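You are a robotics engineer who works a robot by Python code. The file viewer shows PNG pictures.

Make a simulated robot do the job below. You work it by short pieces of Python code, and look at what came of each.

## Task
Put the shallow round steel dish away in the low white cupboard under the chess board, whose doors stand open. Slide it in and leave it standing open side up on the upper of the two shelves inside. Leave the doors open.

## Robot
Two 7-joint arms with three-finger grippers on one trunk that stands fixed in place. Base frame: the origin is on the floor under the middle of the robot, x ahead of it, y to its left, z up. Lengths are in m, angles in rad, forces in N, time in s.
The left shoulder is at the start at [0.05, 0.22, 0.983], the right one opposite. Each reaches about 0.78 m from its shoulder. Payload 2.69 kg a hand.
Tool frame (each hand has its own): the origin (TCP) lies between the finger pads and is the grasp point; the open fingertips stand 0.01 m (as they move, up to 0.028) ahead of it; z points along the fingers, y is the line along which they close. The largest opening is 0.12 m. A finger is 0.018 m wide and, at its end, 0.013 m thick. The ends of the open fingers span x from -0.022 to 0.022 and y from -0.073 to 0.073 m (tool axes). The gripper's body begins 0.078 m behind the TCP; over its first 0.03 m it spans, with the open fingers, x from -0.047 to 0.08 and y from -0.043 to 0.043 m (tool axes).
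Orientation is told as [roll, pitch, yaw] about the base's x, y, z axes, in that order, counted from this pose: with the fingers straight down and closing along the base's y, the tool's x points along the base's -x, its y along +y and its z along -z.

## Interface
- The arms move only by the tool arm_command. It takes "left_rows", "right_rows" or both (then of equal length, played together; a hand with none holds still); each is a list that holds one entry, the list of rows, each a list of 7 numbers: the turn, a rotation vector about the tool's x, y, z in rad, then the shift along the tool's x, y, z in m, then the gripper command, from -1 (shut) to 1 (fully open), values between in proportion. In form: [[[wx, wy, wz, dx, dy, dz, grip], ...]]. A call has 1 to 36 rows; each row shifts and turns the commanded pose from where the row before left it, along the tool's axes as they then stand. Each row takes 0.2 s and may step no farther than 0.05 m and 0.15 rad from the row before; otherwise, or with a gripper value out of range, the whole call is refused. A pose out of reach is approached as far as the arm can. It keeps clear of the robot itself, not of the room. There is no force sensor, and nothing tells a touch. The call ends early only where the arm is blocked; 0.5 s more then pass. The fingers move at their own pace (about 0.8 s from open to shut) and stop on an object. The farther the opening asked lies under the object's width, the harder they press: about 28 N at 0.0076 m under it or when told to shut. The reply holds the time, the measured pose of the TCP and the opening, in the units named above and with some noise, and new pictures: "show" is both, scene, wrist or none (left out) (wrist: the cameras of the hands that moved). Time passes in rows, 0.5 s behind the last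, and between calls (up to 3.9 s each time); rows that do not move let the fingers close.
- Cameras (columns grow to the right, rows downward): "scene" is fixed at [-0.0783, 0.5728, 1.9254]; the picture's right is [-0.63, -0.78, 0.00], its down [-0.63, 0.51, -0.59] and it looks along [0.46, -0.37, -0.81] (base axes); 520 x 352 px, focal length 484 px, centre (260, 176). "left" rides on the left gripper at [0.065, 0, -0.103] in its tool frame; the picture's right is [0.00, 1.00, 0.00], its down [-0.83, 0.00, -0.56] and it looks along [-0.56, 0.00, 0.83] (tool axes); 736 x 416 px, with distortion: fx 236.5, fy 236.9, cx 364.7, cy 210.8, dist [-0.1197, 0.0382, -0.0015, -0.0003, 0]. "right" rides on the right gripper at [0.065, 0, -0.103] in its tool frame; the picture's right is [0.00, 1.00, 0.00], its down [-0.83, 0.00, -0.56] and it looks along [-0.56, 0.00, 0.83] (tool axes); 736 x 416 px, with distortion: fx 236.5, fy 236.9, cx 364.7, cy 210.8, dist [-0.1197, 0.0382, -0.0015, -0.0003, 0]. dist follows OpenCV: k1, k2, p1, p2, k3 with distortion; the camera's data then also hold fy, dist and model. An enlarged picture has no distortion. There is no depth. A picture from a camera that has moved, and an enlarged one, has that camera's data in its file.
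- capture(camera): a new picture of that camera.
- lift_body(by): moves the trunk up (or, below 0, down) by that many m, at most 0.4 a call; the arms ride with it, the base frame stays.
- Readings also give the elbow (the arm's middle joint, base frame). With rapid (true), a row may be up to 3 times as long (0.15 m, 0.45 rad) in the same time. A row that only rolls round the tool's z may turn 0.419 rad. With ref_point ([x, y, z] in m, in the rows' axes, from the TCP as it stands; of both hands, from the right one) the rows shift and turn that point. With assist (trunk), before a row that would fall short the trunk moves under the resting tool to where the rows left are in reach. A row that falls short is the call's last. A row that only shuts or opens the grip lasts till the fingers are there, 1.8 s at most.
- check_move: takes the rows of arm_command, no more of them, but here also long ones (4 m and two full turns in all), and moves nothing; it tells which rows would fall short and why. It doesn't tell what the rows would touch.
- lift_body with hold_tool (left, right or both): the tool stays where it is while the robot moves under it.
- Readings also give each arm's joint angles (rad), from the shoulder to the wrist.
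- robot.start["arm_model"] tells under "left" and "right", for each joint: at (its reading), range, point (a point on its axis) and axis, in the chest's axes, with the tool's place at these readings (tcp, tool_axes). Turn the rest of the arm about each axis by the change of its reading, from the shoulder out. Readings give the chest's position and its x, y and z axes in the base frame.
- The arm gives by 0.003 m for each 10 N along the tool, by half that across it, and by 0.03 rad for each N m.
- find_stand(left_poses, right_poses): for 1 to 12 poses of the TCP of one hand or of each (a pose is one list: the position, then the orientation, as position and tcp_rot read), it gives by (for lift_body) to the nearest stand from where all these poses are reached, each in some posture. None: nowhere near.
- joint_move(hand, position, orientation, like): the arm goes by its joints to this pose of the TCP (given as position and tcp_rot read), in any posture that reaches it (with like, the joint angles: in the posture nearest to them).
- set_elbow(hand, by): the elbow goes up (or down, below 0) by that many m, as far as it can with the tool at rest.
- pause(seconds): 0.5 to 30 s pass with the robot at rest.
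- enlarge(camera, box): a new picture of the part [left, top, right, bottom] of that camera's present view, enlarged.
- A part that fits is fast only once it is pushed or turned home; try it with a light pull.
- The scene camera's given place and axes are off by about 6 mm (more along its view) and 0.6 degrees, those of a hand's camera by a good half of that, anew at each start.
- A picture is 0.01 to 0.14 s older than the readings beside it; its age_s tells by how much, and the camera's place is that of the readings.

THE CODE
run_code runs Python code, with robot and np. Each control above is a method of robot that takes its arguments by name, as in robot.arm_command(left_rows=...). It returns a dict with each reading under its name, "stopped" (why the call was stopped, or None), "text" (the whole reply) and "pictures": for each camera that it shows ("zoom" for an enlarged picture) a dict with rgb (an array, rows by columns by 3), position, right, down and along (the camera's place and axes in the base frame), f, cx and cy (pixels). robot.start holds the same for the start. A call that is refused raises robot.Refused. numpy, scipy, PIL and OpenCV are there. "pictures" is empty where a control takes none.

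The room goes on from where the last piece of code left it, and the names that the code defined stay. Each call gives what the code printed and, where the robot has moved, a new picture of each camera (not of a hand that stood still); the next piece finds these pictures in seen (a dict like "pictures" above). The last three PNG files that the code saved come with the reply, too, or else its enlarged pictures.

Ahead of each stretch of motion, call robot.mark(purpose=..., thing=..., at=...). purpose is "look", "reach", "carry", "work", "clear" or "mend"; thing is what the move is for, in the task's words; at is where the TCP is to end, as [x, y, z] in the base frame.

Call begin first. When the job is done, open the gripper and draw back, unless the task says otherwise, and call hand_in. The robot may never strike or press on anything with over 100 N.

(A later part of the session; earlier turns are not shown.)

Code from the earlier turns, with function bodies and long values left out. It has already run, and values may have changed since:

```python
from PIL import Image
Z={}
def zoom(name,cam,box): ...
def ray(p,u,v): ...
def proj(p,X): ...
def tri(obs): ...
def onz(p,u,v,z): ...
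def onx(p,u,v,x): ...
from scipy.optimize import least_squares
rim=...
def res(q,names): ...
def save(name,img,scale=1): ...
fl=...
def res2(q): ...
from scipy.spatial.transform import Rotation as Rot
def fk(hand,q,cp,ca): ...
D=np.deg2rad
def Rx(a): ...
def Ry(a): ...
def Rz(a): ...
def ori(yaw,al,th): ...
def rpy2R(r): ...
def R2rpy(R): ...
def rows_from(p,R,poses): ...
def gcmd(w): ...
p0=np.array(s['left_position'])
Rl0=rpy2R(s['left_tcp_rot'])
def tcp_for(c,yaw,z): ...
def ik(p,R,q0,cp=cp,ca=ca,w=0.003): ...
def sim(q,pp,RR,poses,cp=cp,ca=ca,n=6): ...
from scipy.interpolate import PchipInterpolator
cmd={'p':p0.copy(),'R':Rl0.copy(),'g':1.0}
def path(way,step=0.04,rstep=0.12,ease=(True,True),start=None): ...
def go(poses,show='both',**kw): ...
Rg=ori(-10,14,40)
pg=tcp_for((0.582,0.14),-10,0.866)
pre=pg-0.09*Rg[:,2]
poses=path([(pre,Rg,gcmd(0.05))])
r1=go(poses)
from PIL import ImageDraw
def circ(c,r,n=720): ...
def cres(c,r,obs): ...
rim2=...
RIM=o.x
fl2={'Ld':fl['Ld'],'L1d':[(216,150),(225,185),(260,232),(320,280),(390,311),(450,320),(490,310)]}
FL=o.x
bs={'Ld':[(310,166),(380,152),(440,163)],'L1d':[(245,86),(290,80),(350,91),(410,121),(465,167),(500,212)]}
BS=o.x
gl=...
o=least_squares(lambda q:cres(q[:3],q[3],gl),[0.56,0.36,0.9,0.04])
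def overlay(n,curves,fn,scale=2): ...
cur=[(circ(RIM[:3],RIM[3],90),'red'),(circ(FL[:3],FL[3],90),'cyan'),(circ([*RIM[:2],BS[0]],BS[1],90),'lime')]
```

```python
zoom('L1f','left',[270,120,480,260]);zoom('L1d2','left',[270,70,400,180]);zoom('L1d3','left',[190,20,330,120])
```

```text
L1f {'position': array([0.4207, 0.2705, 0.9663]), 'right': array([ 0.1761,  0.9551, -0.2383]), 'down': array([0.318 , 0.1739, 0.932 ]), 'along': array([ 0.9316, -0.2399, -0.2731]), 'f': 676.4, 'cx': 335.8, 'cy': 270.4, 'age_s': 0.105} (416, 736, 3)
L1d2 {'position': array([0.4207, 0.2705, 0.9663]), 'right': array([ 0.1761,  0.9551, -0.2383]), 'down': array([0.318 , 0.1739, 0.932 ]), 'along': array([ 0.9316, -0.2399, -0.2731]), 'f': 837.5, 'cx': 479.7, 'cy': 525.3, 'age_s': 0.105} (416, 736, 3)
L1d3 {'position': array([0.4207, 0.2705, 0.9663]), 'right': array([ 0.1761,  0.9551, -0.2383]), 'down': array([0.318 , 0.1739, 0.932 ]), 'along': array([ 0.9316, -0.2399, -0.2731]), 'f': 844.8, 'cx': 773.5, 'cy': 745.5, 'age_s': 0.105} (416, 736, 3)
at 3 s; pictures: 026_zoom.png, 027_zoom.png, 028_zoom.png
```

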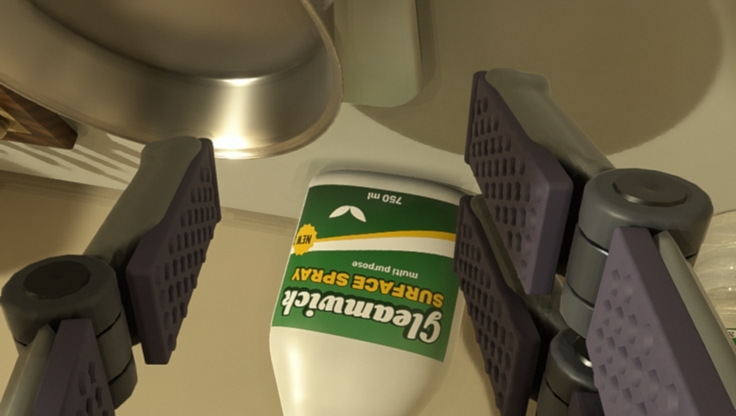

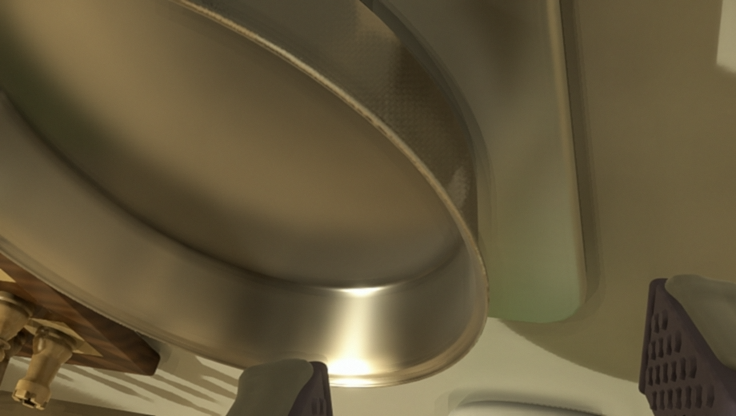

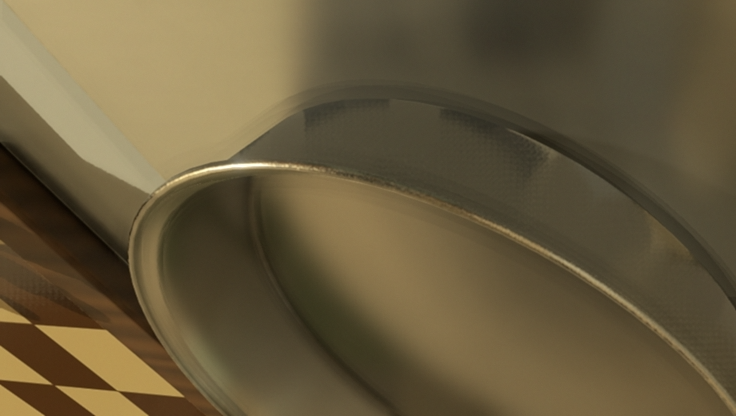

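```python
R1m=rpy2R(r1['left_tcp_rot']);p1m=np.array(r1['left_position'])
def totool(n,u,v,y,pm=p1m,Rm=R1m):
    o,d=ray(Z[n],u,v);o=Rm.T@(o-pm);d=Rm.T@d
    return o+d*(y-o[1])/d[1]
print('cam in tool',R1m.T@(Z['L1f']['position']-p1m))
for u,v in [(212,140),(221,217),(167,362)]:print('single',totool('L1f',u,v,-0.0249))
for u,v in [(474,73),(465,160),(461,197),(454,268),(527,293)]:print('double',totool('L1f',u,v,0.0249))
def adj(p,e):
    B=np.c_[p['right'],p['down'],p['along']];B2=B@Rot.from_rotvec(e[3:]).as_matrix()
    q=dict(p);q['position']=p['position']+B@e[:3];q['right'],q['down'],q['along']=B2.T;return q
def camof(n):return 0 if n[0] in 'Ll' else (1 if n[0] in 'Rr' else 2)
def cres2(c,r,obs,E):
    out=[];C=circ(c,r,1440)
    for n,pts in obs.items():
        uv=proj(adj(Z[n],E[camof(n)]),C)
        for p in pts:
            i=min(np.linalg.norm(uv-p,axis=1).argmin(),len(uv)-2);t=uv[i+1]-uv[i];t/=np.linalg.norm(t)
            out.append(t[0]*(p[1]-uv[i,1])-t[1]*(p[0]-uv[i,0]))
    return np.array(out)
rimA={'Ld':[(236,262),(250,226),(290,196),(350,184),(410,187),(470,207),(510,246),(519,278),(502,321),(450,353),(390,364),(320,352),(265,319),(243,290)],
 'Rd':rim['Rd'],'Sd':rim['Sd'],
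 'L1d3':[(131,240),(150,200),(200,170),(260,165),(350,177),(450,207),(560,262),(660,330),(140,310),(180,375)],
 'L1d2':[(250,35),(350,103),(430,175),(470,235),(487,300),(470,350),(420,378),(360,386),(200,353),(100,310),(20,257)]}
flA={'Ld':fl['Ld'],'Rd':fl['Rd'],'L1d3':[(251,195),(262,255),(300,325),(370,398)],'L1d2':[(50,150),(110,198),(200,252),(280,279),(360,288),(420,277),(455,253)]}
bsA={'Ld':bs['Ld'],'L1d3':[(305,110),(380,98),(450,107),(550,148),(620,195),(700,275)],'L1d2':[(370,10),(420,60),(460,130)]}
ptsA={'T':[('Ld',259,80),('Rd',302,76),('S1',274,148)],
 'chessFL':[('Ld',82,74),('Rd',109,75),('S1',333,104)],
 'chessBL':[('Ld',197,403),('L1d2',153,375)],
 'shelfFR':[('Lc',218,181),('Rc',118,180),('S1',464,141)],
 'shelfFL':[('Lc',617,179),('Rc',503,183)],
 'torchEnd':[('Lc',348,208),('Rc',240,210),('S1',331,200)]}
def bundle(x,ret=False):
    E=x[:18].reshape(3,6);d=x[18:26];P=x[26:].reshape(-1,3)
    out=[cres2([d[0],d[1],d[2]],d[3],rimA,E),cres2([d[0],d[1],d[4]],d[5],flA,E),cres2([d[0],d[1],d[6]],d[7],bsA,E)/1.5]
    for X,(k,o) in zip(P,ptsA.items()):
        out.append(np.concatenate([proj(adj(Z[n],E[camof(n)]),X)[0]-[u,v] for n,u,v in o])/1.3)
    sg=np.array([[.002]*3+[D(.25)]*3]*2+[[.004,.004,.008]+[D(.45)]*3])
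    out.append((E/sg).ravel()*1.5)
    return out if ret else np.concatenate(out)
x0=np.r_[np.zeros(18),0.581,0.141,0.861,0.0755,0.831,0.065,0.829,0.066,np.concatenate([tri([(Z[n],u,v) for n,u,v in o])[0] for o in ptsA.values()])]
o=least_squares(bundle,x0,x_scale=0.001,loss='soft_l1',f_scale=2)
EE=o.x[:18].reshape(3,6);print(EE);print('dish',o.x[18:26]);print(dict(zip(ptsA,o.x[26:].reshape(-1,3))))
for r_ in bundle(o.x,True):print(np.round(r_,1))
```

```text
cam in tool [ 0.0649 -0.0004 -0.1018]
single [ 0.013  -0.0249  0.0217]
single [-0.0042 -0.0249  0.0218]
single [ 0.0007 -0.0249 -0.0291]
double [0.0254 0.0249 0.0227]
double [0.0081 0.0249 0.0223]
double [-0.0002  0.0249  0.0223]
double [-0.0172  0.0249  0.0216]
double [ 0.0117  0.0249 -0.028 ]
[[-0.0008 -0.0002  0.0061  0.0006 -0.0049  0.0014]
 [-0.0003  0.0009  0.001   0.0012 -0.0073 -0.0015]
 [-0.0019 -0.0027  0.0031  0.0125  0.0085 -0.001 ]]
dish [0.5844 0.1376 0.8581 0.0748 0.8292 0.0638 0.8285 0.0646]
{'T': array([0.4806, 0.0828, 0.8176]), 'chessFL': array([ 0.4891, -0.0161,  0.8023]), 'chessBL': array([ 0.7787, -0.0161,  0.8126]), 'shelfFR': array([ 0.4845, -0.3198,  0.4489]), 'shelfFL': array([0.494 , 0.4407, 0.4225]), 'torchEnd': array([ 0.5394, -0.0845,  0.4504])}
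[-1.2 -1.5 -0.7 -2.3 -0.8  1.9  0.9 -0.5 -1.5 -1.1  1.2  0.7 -1.3 -1.8
  1.1  4.4  2.4  0.1 -2.2 -1.3  1.2  1.5  0.9  1.9  0.4 -0.3 -0.2  0.6
 -0.8  2.7  4.5  0.6 -1.4 -1.  -0.2 -0.4  1.7 -0.3 -1.2  0.2 -0.7  1.1
  4.5  6.2 -0.1 -1.7  1.  -0.1 -1.2  0.2 -0.5  0.2 -1.5 -1.  -5.4]
[ 4.   3.9  1.6  0.7 -0.6  0.4  0.6 -1.  -0.7  0.2  1.7  0.8 -1.8 -1.6
  1.1  2.5 -0.8 -2.3 -0.5 -1.3 -1.3  0.5  2.1]
[ 0.2  0.3  1.3 -0.1  0.5  1.6  0.2 -1.9 -5.2  0.1  1.1 -1.1]
[ 0.7  0.5 -0.2 -0.6  1.1 -0.6]
[-0.1  0.8 -0.3 -0.2 -0.   2.4]
[-0.1 -0.5  0.1  0.4]
[0.5 0.7 0.4 0.7 1.9 0.5]
[-0.1 -0.2  0.1  0.2]
[ 0.6 -0.1 -0.1 -0.6  0.  -0.7]
[-0.6 -0.2  4.6  0.2 -1.7  0.5 -0.2  0.7  0.8  0.4 -2.5 -0.5 -0.7 -1.
  0.6  2.4  1.6 -0.2]
at 3 s; pictures: none, as the robot has not moved
```

```python
tips=[((0.009,-0.0249),(212,140)),((-0.009,-0.0249),(221,217)),((0.022,0.0249),(474,73)),((0.004,0.0249),(465,160)),((-0.004,0.0249),(461,197)),((-0.022,0.0249),(454,268))]
def nomcam(p):
    q=dict(p);B=np.c_[p['right'],p['down'],p['along']]
    q['position']=np.array([0.065,0,-0.103]);a=np.arctan2(0.5569,0.8306)
    q['right']=np.array([0,1.,0]);q['along']=np.array([-np.sin(a),0,np.cos(a)]);q['down']=np.array([-np.cos(a),0,-np.sin(a)]);return q
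Lf=nomcam(Z['L1f'])
print(R1m.T@Z['L1f']['along'],Lf['along'])
def bundle2(x,ret=False):
    out=bundle(x[:-1],True);E=x[:18].reshape(3,6)
    sg=np.array([[.002,.002,.005]+[D(.3)]*3]*2+[[.004,.004,.01]+[D(.45)]*3]);out[-1]=(E/sg).ravel()*1.5
    out.append(np.concatenate([proj(adj(Lf,E[0]),[a,b,x[-1]])[0]-uv for (a,b),uv in tips])/2.5)
    return out if ret else np.concatenate(out)
o2=least_squares(bundle2,np.r_[o.x,0.026],x_scale=0.001,loss='soft_l1',f_scale=2)
EE=o2.x[:18].reshape(3,6);print(EE);DD=o2.x[18:26];print('dish',DD,'tip z',o2.x[-1]);print(dict(zip(ptsA,o2.x[26:-1].reshape(-1,3))))
print(np.round(bundle2(o2.x,True)[-1],1))
A=lambda n:adj(Z[n],EE[camof(n)])
print('scale left edge',[onz(A('L1d2'),u,v,DD[6]-0.002) for u,v in [(555,10),(570,150),(583,280)]])
print('scale left edge',[onz(A('Ld'),u,v,DD[6]-0.002) for u,v in [(538,80),(538,280)]])
print('scale far right',tri([(A('Rd'),200,332),(A('S1'),196,42)]))
# dish-only from the near view
print('rim pts near grasp',[onz(A('L1d2'),u,v,DD[2]) for u,v in [(430,175),(470,235),(487,300)]])
```

```text
[-0.5563 -0.0039  0.831 ] [-0.5569  0.      0.8306]
[[-0.0001 -0.0002  0.0068 -0.0006 -0.0055  0.0014]
 [ 0.      0.0013  0.0026  0.0004 -0.0067 -0.0012]
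 [-0.002  -0.0025  0.0033  0.0129  0.0079 -0.0012]]
dish [0.5853 0.138  0.858  0.0749 0.8291 0.0637 0.8284 0.0646] tip z 0.027342261412126423
{'T': array([0.4817, 0.0831, 0.8172]), 'chessFL': array([ 0.4901, -0.0157,  0.8022]), 'chessBL': array([ 0.7797, -0.0158,  0.8128]), 'shelfFR': array([ 0.485 , -0.3181,  0.4509]), 'shelfFL': array([0.4954, 0.4408, 0.4228]), 'torchEnd': array([ 0.5403, -0.0837,  0.4512])}
[ 0.4 -0.7  0.4  0.6  0.2 -0.5 -0.2  0.5 -0.2 -0.1 -0.6  0.5]
scale left edge [array([0.5467, 0.2264, 0.8264]), array([0.583 , 0.2263, 0.8264]), array([0.6338, 0.2259, 0.8264])]
scale left edge [array([0.4741, 0.2226, 0.8264]), array([0.6271, 0.2232, 0.8264])]
scale far right (array([0.6679, 0.0582, 0.8183]), [array([ 0.8, -2.9]), array([-0.4, -1.5])])
rim pts near grasp [array([0.5563, 0.2073, 0.858 ]), array([0.5741, 0.2119, 0.858 ]), array([0.5988, 0.2113, 0.858 ])]
at 3 s; pictures: none, as the robot has not moved
```

```python
Rg=ori(-10,17,40)
pg=np.array([*(DD[:2]+(Rz(D(-10))@[-0.011,0.0757,0])[:2]),0.870])
print(pg)
robot.mark(purpose='reach',thing='shallow round steel dish',at=[float(x) for x in pg])
r2=go(path([(pg,Rg,gcmd(0.036))],step=0.022))
Z['L2']=r2['pictures']['left']
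zoom('L2f','left',[250,110,480,260])
def tcp_from_cam(p):
    B=np.c_[p['right'],p['down'],p['along']];Bn=np.c_[Lf['right'],Lf['down'],Lf['along']]
    R=B@Bn.T;return p['position']-R@[0.065,0,-0.103],R
print(tcp_from_cam(Z['L2f'])[0])
```

```text
[0.5876 0.2144 0.87  ]
6 rows; stopped: None
time_s: 5.5
left_position: [0.588, 0.2118, 0.8685]
left_tcp_rot: [-0.38, -0.662, 0.066]
left_opening: 0.036
left_joint angles: [2.246, 0.953, 1.415, 1.679, 1.522, 0.862, -2.423]
left_elbow: [0.2347, 0.4378, 1.0218]
right_position: [0.3327, -0.0871, 1.1058]
right_tcp_rot: [-0.001, 0.0, 0.001]
right_opening: 0.1201
right_joint angles: [2.962, 0.377, 1.471, 1.4, -0.714, -1.944, 1.148]
right_elbow: [0.2165, -0.3009, 1.2089]
left joints allow a turn about the tool's z of: [0.524, -5.411]
trunk travel left (down, up): [-0.353, 0.085]
chest position: [0.0328, -0.0012, 0.9902]
chest axes: [[0.9034, 0.0, -0.4289], [0.0, 1.0, 0.0], [0.4289, 0.0, 0.9034]]
pos err [ 0.0004 -0.0026 -0.0015] rot err [-0.0002 -0.     -0.0002]
L2f {'position': array([0.4768, 0.2436, 0.905 ]), 'right': array([ 0.1694,  0.942 , -0.2896]), 'down': array([0.324 , 0.2243, 0.9191]), 'along': array([ 0.9308, -0.2495, -0.2673]), 'f': 629.8, 'cx': 366.7, 'cy': 280.4, 'age_s': 0.122} (416, 736, 3)
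[0.589  0.2125 0.8694]
at 5 s; pictures: scene, left, 030_zoom.png
```

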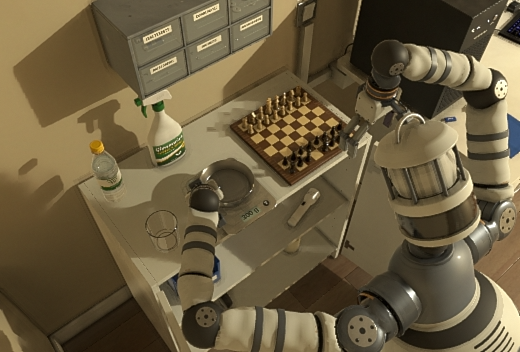

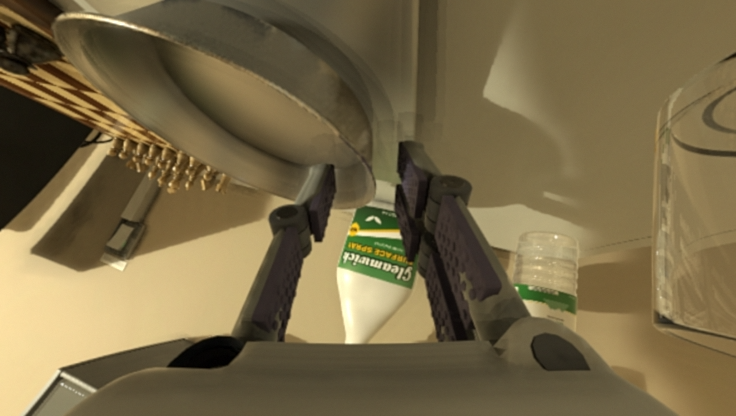

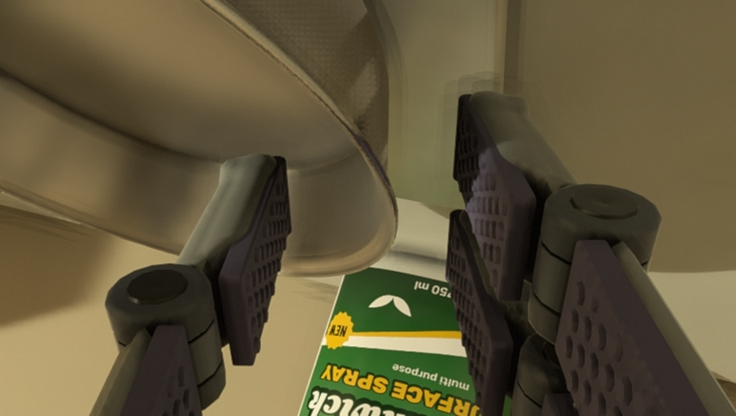

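```python
zoom('L2d','left',[40,0,390,220])
Z['L2fa']=A('L2f');Z['L2da']=A('L2d')
cur=[(circ([DD[0],DD[1],DD[2]],DD[3],180),'red'),(circ([DD[0],DD[1],DD[4]],DD[5],180),'cyan'),(circ([DD[0],DD[1],DD[6]],DD[7],180),'lime')]
overlay('L2fa',cur,'o1.png');overlay('L2da',cur,'o2.png')
p2,R2=tcp_from_cam(Z['L2f'])
for c,nm in ((cur[0][0],'rim'),(cur[2][0],'base')):
    T=(c-p2)@R2;print(nm,T[T[:,1].argmax()])
```

```text
L2d {'position': array([0.4768, 0.2436, 0.905 ]), 'right': array([ 0.1694,  0.942 , -0.2896]), 'down': array([0.324 , 0.2243, 0.9191]), 'along': array([ 0.9308, -0.2495, -0.2673]), 'f': 407.5, 'cx': 647.1, 'cy': 397.3, 'age_s': 0.122} (416, 736, 3)
rim [0.0002 0.0041 0.0137]
base [0.0202 0.0029 0.0378]
at 5 s; pictures: o1.png, o2.png
```

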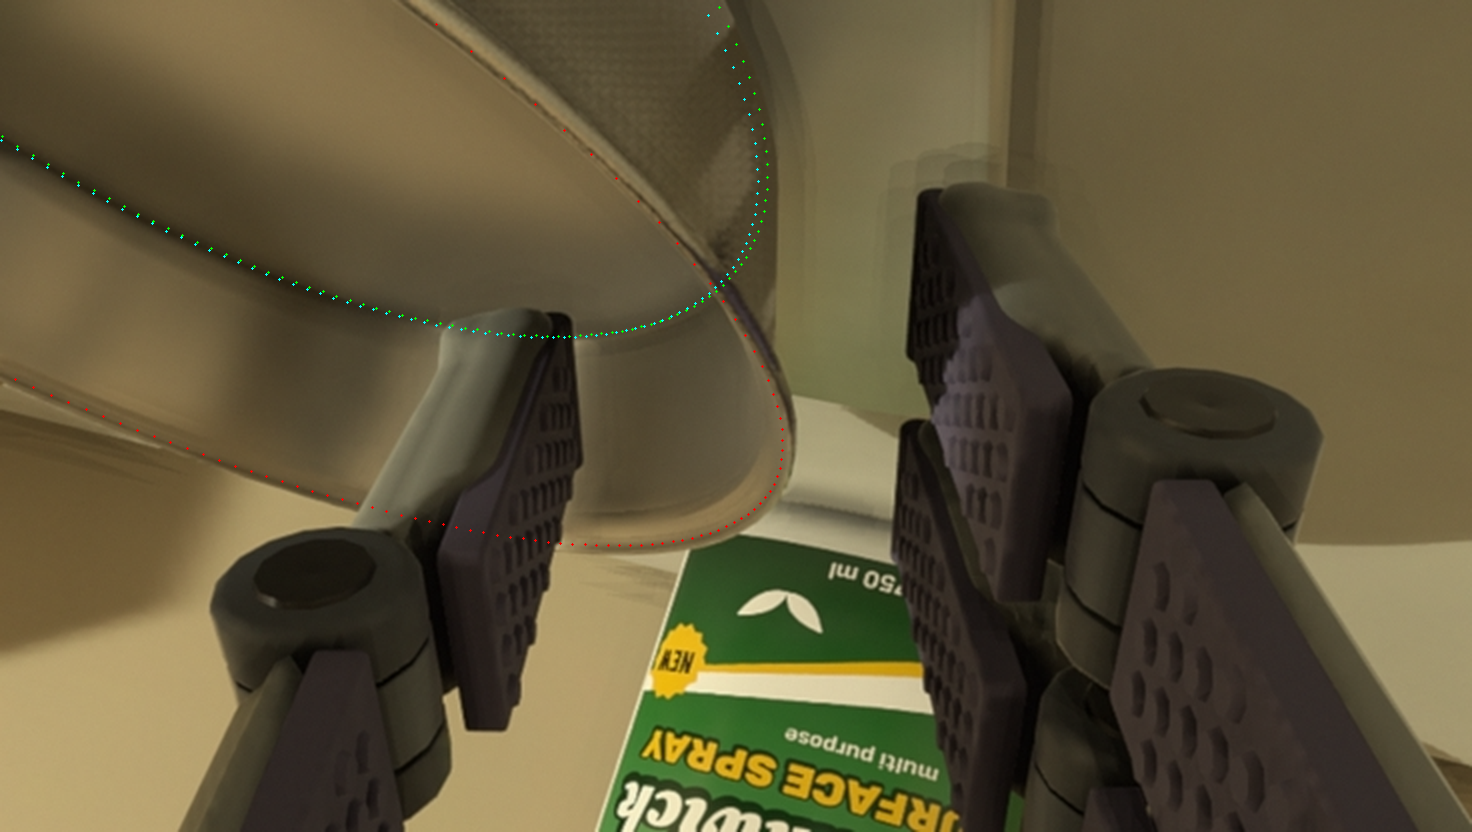

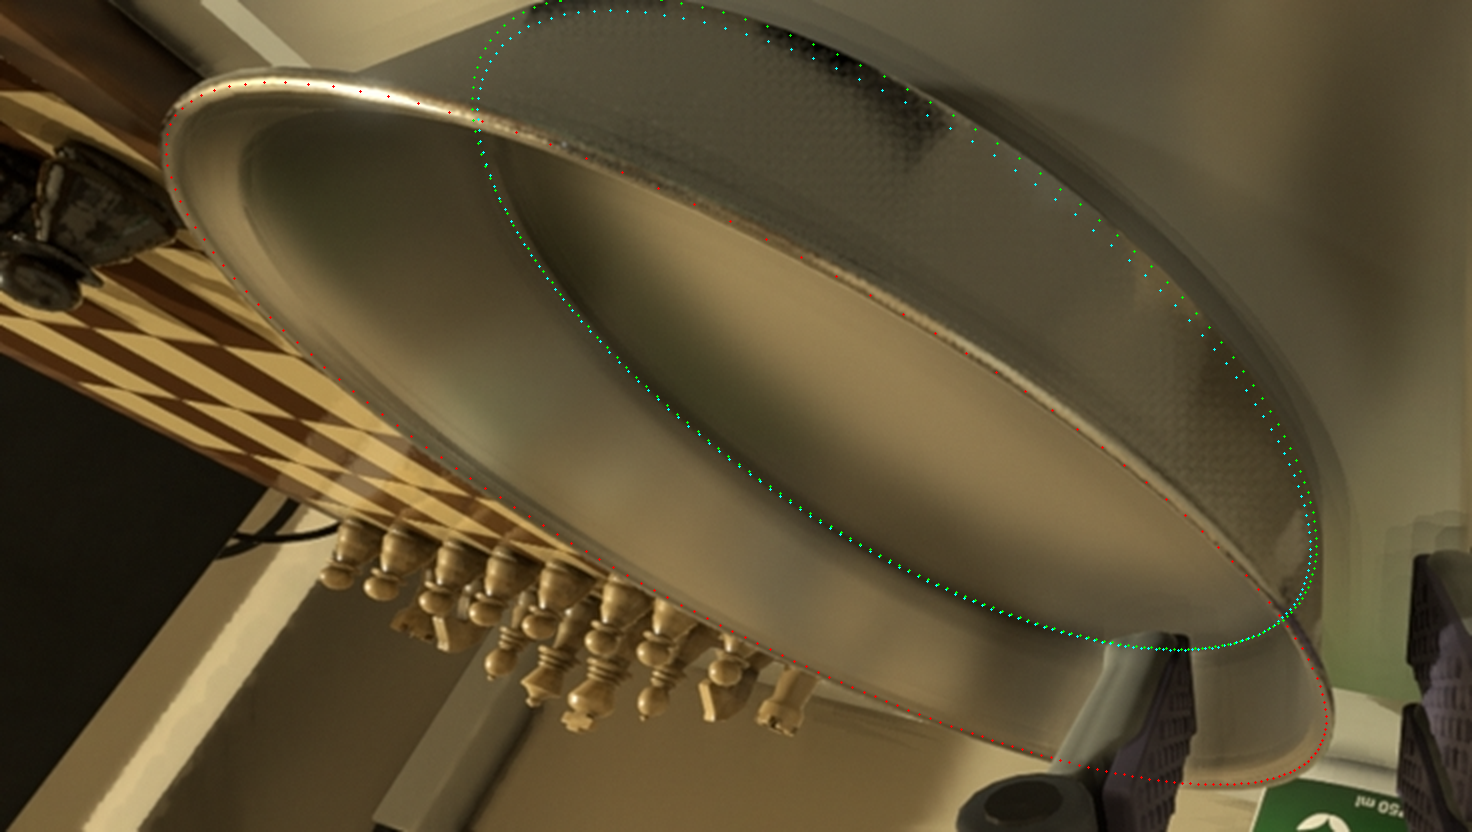

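```python
pg2=pg+[0.0004,0.0025,-0.001]
r3=go([(pg2,Rg,gcmd(0.02)),(pg2,Rg,-1)])
zoom('L3f','left',[250,110,480,260]);zoom('L3d','left',[40,0,390,220])
```

```text
2 rows; stopped: None
time_s: 6.1
left_position: [0.5869, 0.2144, 0.8678]
left_tcp_rot: [-0.389, -0.663, 0.067]
left_opening: 0.0026
left_joint angles: [2.241, 0.963, 1.417, 1.681, 1.532, 0.852, -2.438]
left_elbow: [0.2358, 0.444, 1.0204]
right_position: [0.3325, -0.0873, 1.1059]
right_tcp_rot: [-0.001, 0.0, 0.001]
right_opening: 0.1201
right_joint angles: [2.962, 0.377, 1.471, 1.4, -0.714, -1.944, 1.148]
right_elbow: [0.2165, -0.3009, 1.2089]
left joints allow a turn about the tool's z of: [0.524, -5.411]
trunk travel left (down, up): [-0.353, 0.085]
chest position: [0.0326, -0.0013, 0.9902]
chest axes: [[0.9035, 0.0001, -0.4286], [0.0, 1.0, 0.0002], [0.4286, -0.0001, 0.9035]]
pos err [-0.0011 -0.0025 -0.0012] rot err [-0.0072 -0.0015 -0.0047]
L3f {'position': array([0.4759, 0.2452, 0.9033]), 'right': array([ 0.1756,  0.9385, -0.2973]), 'down': array([0.3224, 0.2305, 0.9181]), 'along': array([ 0.9302, -0.257 , -0.262 ]), 'f': 629.8, 'cx': 366.7, 'cy': 280.4, 'age_s': 0.107} (416, 736, 3)
L3d {'position': array([0.4759, 0.2452, 0.9033]), 'right': array([ 0.1756,  0.9385, -0.2973]), 'down': array([0.3224, 0.2305, 0.9181]), 'along': array([ 0.9302, -0.257 , -0.262 ]), 'f': 407.5, 'cx': 647.1, 'cy': 397.3, 'age_s': 0.107} (416, 736, 3)
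at 6 s; pictures: scene, left, 034_zoom.png, 035_zoom.png
```

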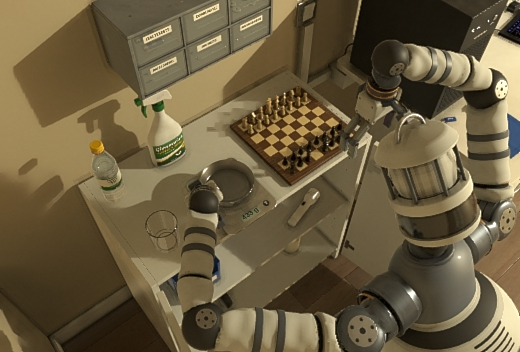

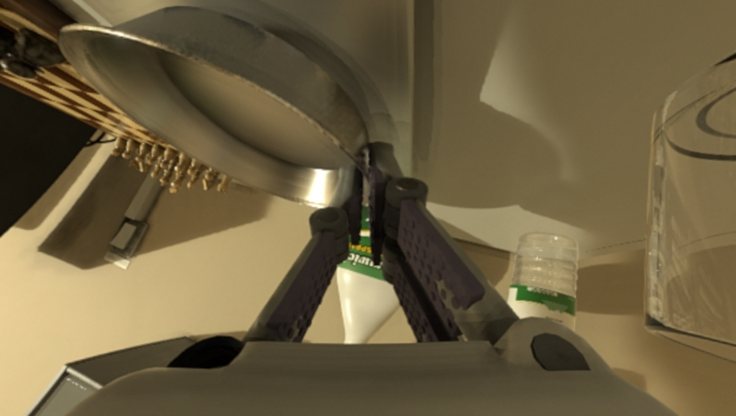

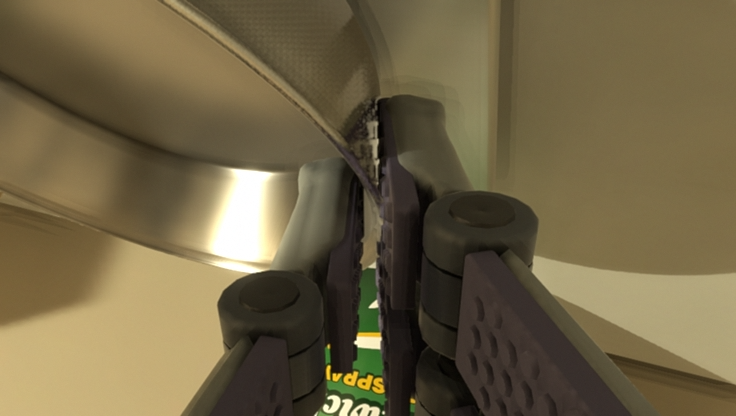

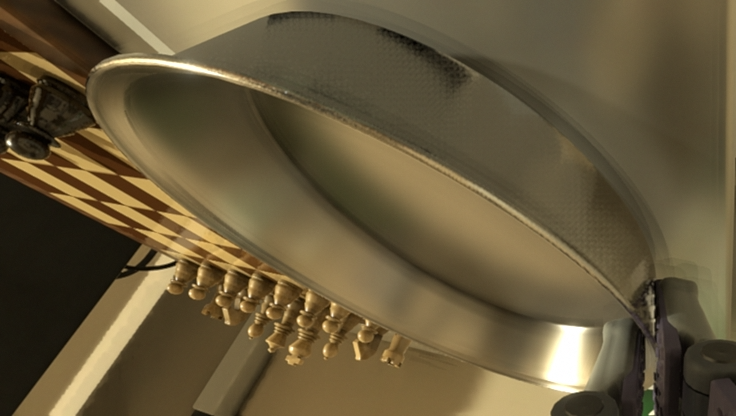

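```python
pl=pg2+[-0.012,-0.002,0.045]
robot.mark(purpose='carry',thing='shallow round steel dish',at=[0.59,0.135,0.49])
r4=go(path([(pg2+[-0.001,0,0.018],Rg,-1),(pl,Rg,-1)],step=0.02))
zoom('L4f','left',[250,110,480,260]);zoom('L4d','left',[40,0,390,220]);zoom('S4','scene',[170,130,300,240])
```

```text
5 rows; stopped: None
time_s: 7.7
left_position: [0.575, 0.2126, 0.9123]
left_tcp_rot: [-0.374, -0.663, 0.062]
left_opening: 0.0026
left_joint angles: [2.339, 0.969, 1.443, 1.71, 1.578, 0.962, -2.416]
left_elbow: [0.2313, 0.4458, 1.0371]
right_position: [0.3329, -0.0871, 1.1058]
right_tcp_rot: [-0.001, 0.0, 0.001]
right_opening: 0.1201
right_joint angles: [2.964, 0.377, 1.471, 1.4, -0.714, -1.944, 1.148]
right_elbow: [0.2165, -0.3009, 1.2089]
left joints allow a turn about the tool's z of: [0.524, -5.411]
trunk travel left (down, up): [-0.353, 0.085]
chest position: [0.033, -0.0011, 0.9902]
chest axes: [[0.9033, 0.0, -0.4291], [0.0, 1.0, -0.0001], [0.4291, 0.0001, 0.9033]]
pos err [-0.001  -0.0023 -0.0017] rot err [ 0.0046 -0.0007 -0.0005]
L4f {'position': array([0.4638, 0.243 , 0.9476]), 'right': array([ 0.1707,  0.9429, -0.2858]), 'down': array([0.322 , 0.2208, 0.9206]), 'along': array([ 0.9312, -0.2492, -0.2659]), 'f': 629.8, 'cx': 366.7, 'cy': 280.4, 'age_s': 0.112} (416, 736, 3)
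L4d {'position': array([0.4638, 0.243 , 0.9476]), 'right': array([ 0.1707,  0.9429, -0.2858]), 'down': array([0.322 , 0.2208, 0.9206]), 'along': array([ 0.9312, -0.2492, -0.2659]), 'f': 407.5, 'cx': 647.1, 'cy': 397.3, 'age_s': 0.112} (416, 736, 3)
S4 {'position': array([-0.0783,  0.5728,  1.9254]), 'right': array([-0.631 , -0.7758,  0.    ]), 'down': array([-0.6263,  0.5094, -0.5902]), 'along': array([ 0.4579, -0.3724, -0.8073]), 'f': 1547.4, 'cx': 340.0, 'cy': 147.2, 'age_s': 0.108} (352, 520, 3)
at 8 s; pictures: scene, left, 038_zoom.png, 039_zoom.png, 040_zoom.png
```

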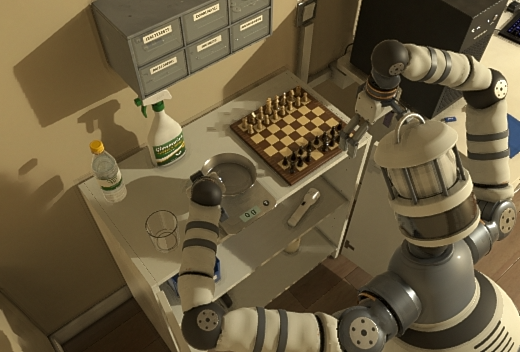

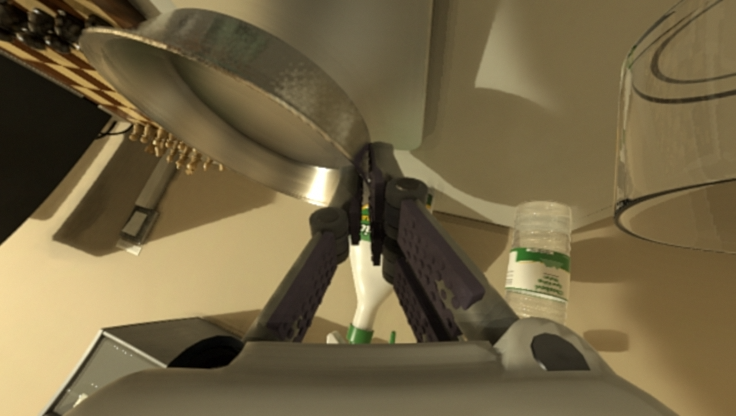

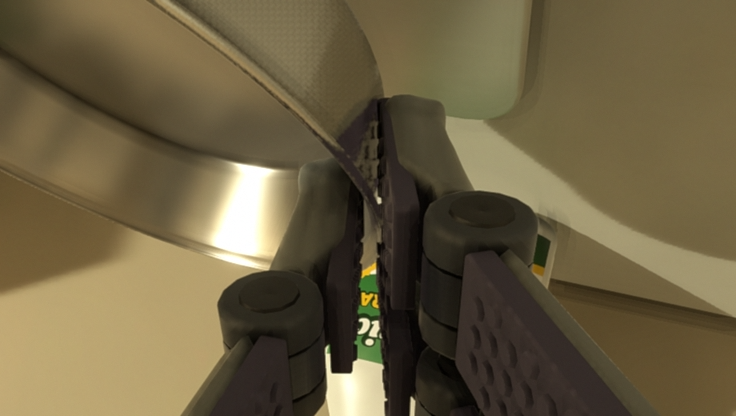

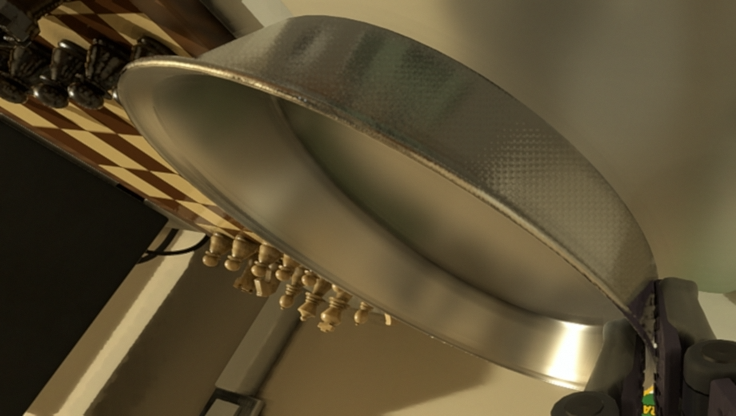

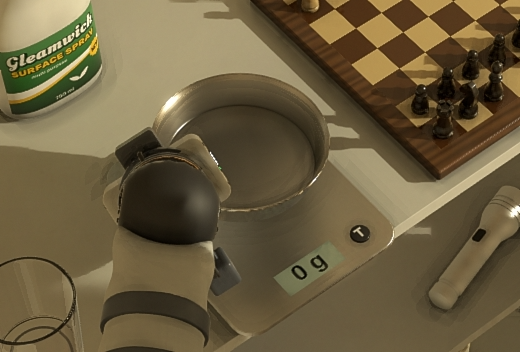

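```python
H=DD[2]-DD[6]
def dishcurves(q,n=1440):
    Rm=Rot.from_rotvec([q[3],q[4],0]).as_matrix();c=q[:3]
    f=lambda z,r:(circ([0,0,z],r,n))@Rm.T+c
    return {'rim':f(H,DD[3]),'floor':f(DD[4]-DD[6],DD[5]),'base':f(0,DD[7])}
def fitdish(obs,q0):
    def f(q):
        C=dishcurves(q);out=[]
        for (n,k),pts in obs.items():
            uv=proj(A(n),C[k])
            for p in pts:
                i=min(np.linalg.norm(uv-p,axis=1).argmin(),len(uv)-2);t=uv[i+1]-uv[i];t/=np.linalg.norm(t)
                out.append(t[0]*(p[1]-uv[i,1])-t[1]*(p[0]-uv[i,0]))
        return np.array(out)
    o=least_squares(f,q0,x_scale=[.001]*3+[.01]*2,loss='soft_l1',f_scale=2);print('res',np.round(o.fun,1));return o.x
def showdish(n,q,fn):
    Z['tmp']=A(n);C=dishcurves(q,120);overlay('tmp',[(C['rim'],'red'),(C['floor'],'cyan'),(C['base'],'lime')],fn)
obs4={('L4d','rim'):[(120,88),(135,65),(170,62),(230,75),(300,102),(400,150),(500,207),(580,268),(630,315),(140,135),(200,200),(300,273),(400,328),(500,368),(560,387)],
('L4d','floor'):[(280,115),(310,165),(370,222),(450,277),(520,310),(570,322)],
('L4d','base'):[(310,16),(380,26),(450,57),(520,101),(580,154),(630,212)]}
q4=fitdish(obs4,[0.573,0.136,0.873,0,0]);print(q4,np.rad2deg(q4[3:]))
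showdish('L4d',q4,'o1.png');showdish('S4',q4,'o2.png')
p4,R4=tcp_from_cam(Z['L4d']);print(p4)
```

```text
res [-3.6  0.3  1.   0.2 -1.9 -2.2  0.3 -0.7  0.4 -0.5  4.   5.3  4.   0.1
  0.  -3.2  1.1  0.1 -0.4 -1.  -3.4  0.8  1.9  0.9  0.7 -1.2 -0.8]
[0.5762 0.1377 0.8695 0.0496 0.0003] [2.8424 0.0164]
[0.5761 0.2119 0.9121]
at 8 s; pictures: o1.png, o2.png
```

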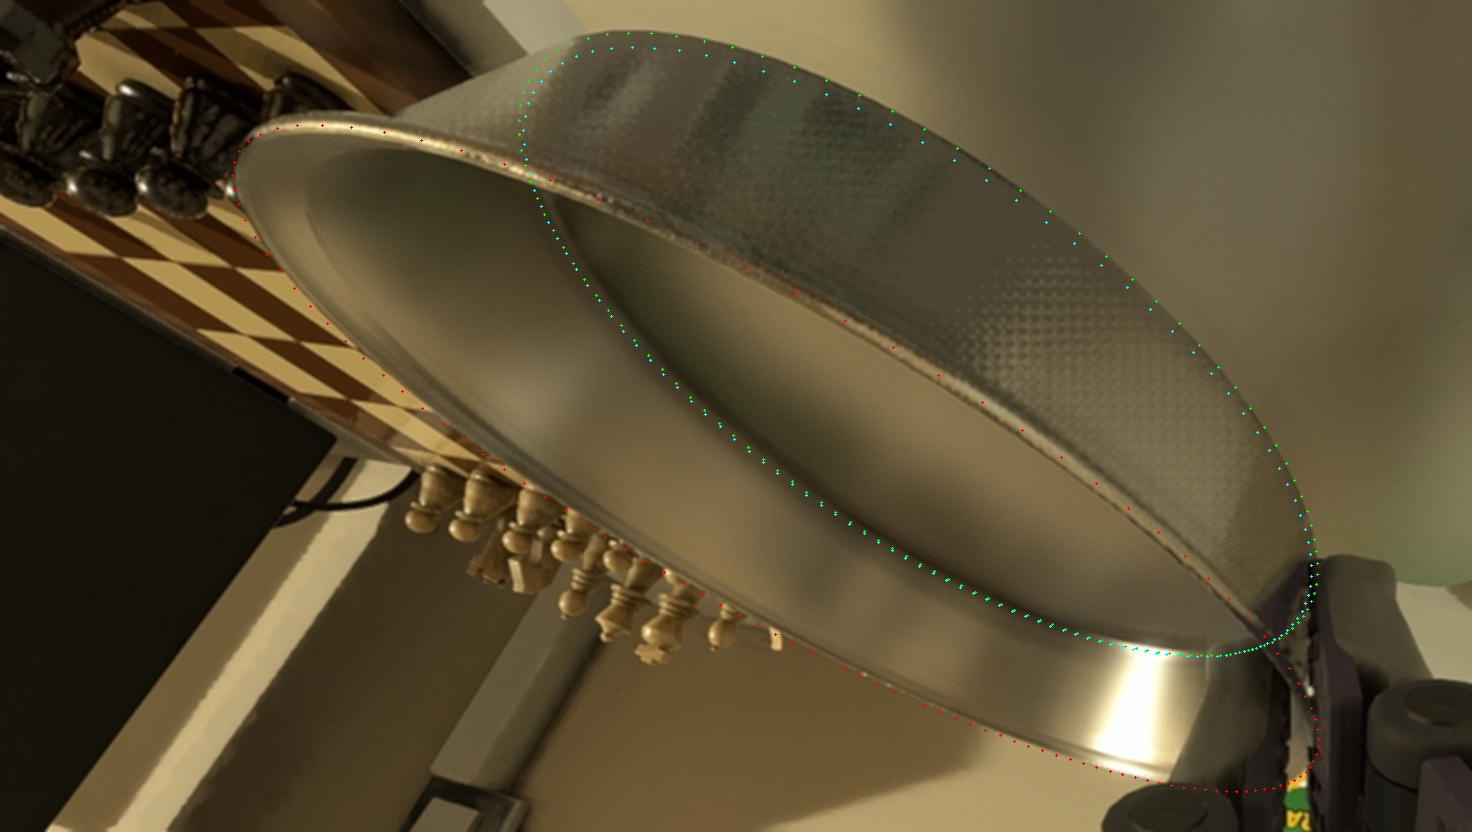

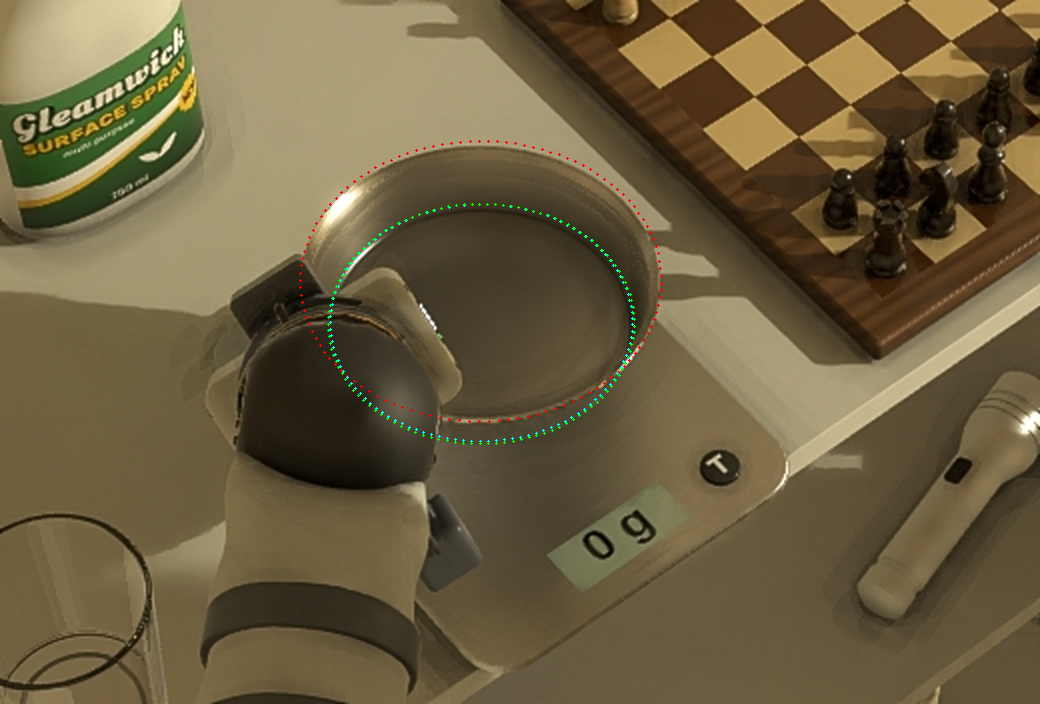

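```python
def sethold(q,p,R):
    global dT,RT
    Rd=Rot.from_rotvec([q[3],q[4],0]).as_matrix()
    RT=Rd.T@R; dT=Rd.T@(p-q[:3])   # tool pose in the (level) dish frame
sethold(q4,p4,R4);YAW0=-10
def hold(c,yaw,g=-1):
    Q=Rz(D(yaw-YAW0));return (np.array(c)+Q@dT,Q@RT,g)
print(dT,R2rpy(RT))
wayA=[hold((0.47,0.115,0.876),-27),hold((0.385,0.085,0.866),-40),hold((0.35,0.07,0.81),-45),hold((0.345,0.06,0.74),-45),hold((0.355,0.06,0.66),-36),hold((0.395,0.06,0.575),-20)]
wayB=[hold((0.48,0.06,0.505),-8),hold((0.60,0.06,0.475),0),hold((0.60,0.06,0.45),0)]
def segd(a,b,f):
    return min(f(a+(b-a)*t) for t in np.linspace(0,1,21))
def d_top(X):
    return np.hypot(max(0.458-X[0],0),max(0.785-X[2],X[2]-0.828,0))
def d_door(X):
    a=np.array([0.45,0.44]);b=np.array([0.06,0.512]);t=np.clip((X[:2]-a)@(b-a)/((b-a)@(b-a)),0,1)
    return np.hypot(np.linalg.norm(X[:2]-a-t*(b-a)),max(X[2]-0.805,0))
def sim2(r,poses):
    q=np.array(r['left_joint angles']);cp=np.array(r['chest position']);ca=r['chest axes']
    for p,R,_ in poses:
        q,e=ik(p,R,q,cp,ca);pts=fk('left',q,cp,ca)[2]
        body=min(d_top(p+R@[x,y,z]) for x in(-0.047,0.08) for y in(-0.043,0.043) for z in(-0.078,-0.13))
        print(np.round(p,3),np.round(q,2),round(e,3),'elb',np.round(pts[3],3),'top: fore %.3f hand %.3f body %.3f door %.3f'%(segd(pts[3],pts[5],d_top),segd(pts[5],p,d_top),body,min(segd(pts[3],pts[5],d_door),segd(pts[1],pts[3],d_door))))
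PA=path(wayA,step=0.035,rstep=0.08);PB=path(wayB,step=0.03,start=dict(p=PA[-1][0],R=PA[-1][1],g=-1))
sim2(r4,PA+PB);print(len(PA),len(PB))
print(robot.check_move(left_rows=[rows_from(cmd['p'],cmd['R'],PA+PB)])['text'])
```

```text
[-0.0002  0.0762  0.0389] [-0.4343 -0.6609  0.0953]
[0.568 0.213 0.914] [ 2.34  1.    1.45  1.73  1.61  0.96 -2.46] 0.0 elb [0.223 0.449 1.036] top: fore 0.247 hand 0.086 body 0.081 door 0.233
[0.552 0.209 0.915] [ 2.33  1.04  1.47  1.78  1.66  0.96 -2.52] 0.0 elb [0.214 0.457 1.033] top: fore 0.248 hand 0.087 body 0.081 door 0.228
[0.531 0.203 0.915] [ 2.33  1.09  1.49  1.84  1.71  0.95 -2.59] 0.0 elb [0.204 0.464 1.029] top: fore 0.249 hand 0.087 body 0.082 door 0.224
[0.51  0.195 0.915] [ 2.32  1.13  1.5   1.9   1.77  0.96 -2.65] 0.0 elb [0.194 0.47  1.025] top: fore 0.251 hand 0.087 body 0.086 door 0.220
[0.488 0.186 0.915] [ 2.32  1.16  1.52  1.96  1.82  0.96 -2.71] 0.0 elb [0.186 0.475 1.023] top: fore 0.254 hand 0.087 body 0.093 door 0.218
[0.464 0.175 0.913] [ 2.32  1.19  1.53  2.03  1.86  0.97 -2.76] 0.0 elb [0.179 0.479 1.021] top: fore 0.257 hand 0.085 body 0.101 door 0.215
[0.44  0.161 0.91 ] [ 2.31  1.21  1.54  2.1   1.89  0.96 -2.79] 0.0 elb [0.174 0.482 1.019] top: fore 0.259 hand 0.083 body 0.109 door 0.213
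[0.42  0.149 0.903] [ 2.3   1.23  1.54  2.16  1.91  0.95 -2.82] 0.0 elb [0.17  0.484 1.016] top: fore 0.258 hand 0.084 body 0.116 door 0.211
[0.402 0.139 0.877] [ 2.25  1.25  1.51  2.23  1.87  0.89 -2.85] 0.0 elb [0.167 0.486 1.008] top: fore 0.239 hand 0.074 body 0.114 door 0.203
[0.393 0.131 0.844] [ 2.19  1.25  1.46  2.28  1.78  0.81 -2.84] 0.0 elb [0.167 0.487 0.999] top: fore 0.214 hand 0.067 body 0.090 door 0.194
[0.39  0.125 0.811] [ 2.12  1.24  1.4   2.3   1.66  0.73 -2.81] 0.0 elb [0.172 0.486 0.99 ] top: fore 0.191 hand 0.068 body 0.061 door 0.184
[0.389 0.123 0.778] [ 2.05  1.22  1.35  2.29  1.56  0.65 -2.79] 0.0 elb [0.176 0.484 0.979] top: fore 0.169 hand 0.070 body 0.036 door 0.171
[0.388 0.124 0.744] [ 1.96  1.21  1.31  2.28  1.37  0.58 -2.68] 0.0 elb [0.178 0.482 0.967] top: fore 0.155 hand 0.080 body 0.033 door 0.156
[0.388 0.128 0.711] [ 1.83  1.2   1.32  2.28  1.09  0.53 -2.46] 0.0 elb [0.178 0.481 0.95 ] top: fore 0.153 hand 0.096 body 0.038 door 0.137
[0.389 0.13  0.683] [ 1.69  1.18  1.36  2.27  0.85  0.52 -2.26] 0.0 elb [0.177 0.478 0.932] top: fore 0.157 hand 0.110 body 0.053 door 0.120
[0.393 0.132 0.658] [ 1.55  1.15  1.42  2.23  0.65  0.53 -2.09] 0.0 elb [0.178 0.474 0.913] top: fore 0.162 hand 0.122 body 0.069 door 0.104
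[0.399 0.133 0.635] [ 1.43  1.11  1.48  2.19  0.48  0.56 -1.94] 0.0 elb [0.179 0.468 0.895] top: fore 0.164 hand 0.132 body 0.079 door 0.090
[0.405 0.135 0.62 ] [ 1.36  1.08  1.52  2.15  0.38  0.59 -1.85] 0.0 elb [0.179 0.462 0.881] top: fore 0.165 hand 0.139 body 0.088 door 0.080
[0.408 0.135 0.614] [ 1.33  1.06  1.54  2.13  0.34  0.6  -1.81] 0.0 elb [0.179 0.46  0.875] top: fore 0.165 hand 0.141 body 0.092 door 0.076
[0.415 0.135 0.604] [ 1.3   1.03  1.55  2.09  0.31  0.61 -1.77] 0.0 elb [0.182 0.455 0.867] top: fore 0.163 hand 0.143 body 0.097 door 0.071
[0.43  0.136 0.584] [ 1.25  0.97  1.58  2.    0.25  0.61 -1.72] 0.0 elb [0.187 0.444 0.852] top: fore 0.158 hand 0.146 body 0.099 door 0.065
[0.45  0.136 0.563] [ 1.21  0.9   1.61  1.88  0.21  0.6  -1.67] 0.0 elb [0.194 0.429 0.836] top: fore 0.151 hand 0.147 body 0.102 door 0.065
[0.471 0.136 0.547] [ 1.2   0.83  1.63  1.77  0.2   0.59 -1.64] 0.0 elb [0.202 0.414 0.825] top: fore 0.144 hand 0.143 body 0.108 door 0.073
[0.499 0.136 0.537] [ 1.22  0.75  1.64  1.64  0.23  0.57 -1.64] 0.0 elb [0.215 0.398 0.818] top: fore 0.131 hand 0.131 body 0.112 door 0.085
[0.535 0.136 0.531] [ 1.27  0.66  1.63  1.48  0.29  0.54 -1.66] 0.0 elb [0.234 0.376 0.816] top: fore 0.114 hand 0.115 body 0.117 door 0.102
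[0.568 0.135 0.526] [ 1.32  0.57  1.62  1.3   0.37  0.49 -1.69] 0.0 elb [0.251 0.353 0.815] top: fore 0.100 hand 0.106 body 0.123 door 0.122
[0.586 0.135 0.517] [ 1.33  0.5   1.6   1.17  0.41  0.44 -1.71] 0.0 elb [0.261 0.335 0.813] top: fore 0.097 hand 0.111 body 0.132 door 0.138
[0.587 0.135 0.501] [ 1.31  0.47  1.6   1.08  0.4   0.39 -1.71] 0.0 elb [0.26  0.324 0.806] top: fore 0.108 hand 0.127 body 0.148 door 0.148
[0.587 0.135 0.489] [ 1.29  0.44  1.6   1.02  0.39  0.35 -1.71] 0.0 elb [0.259 0.316 0.8  ] top: fore 0.116 hand 0.139 body 0.160 door 0.156
19 10
every row is in reach
at 8 s; pictures: scene
```

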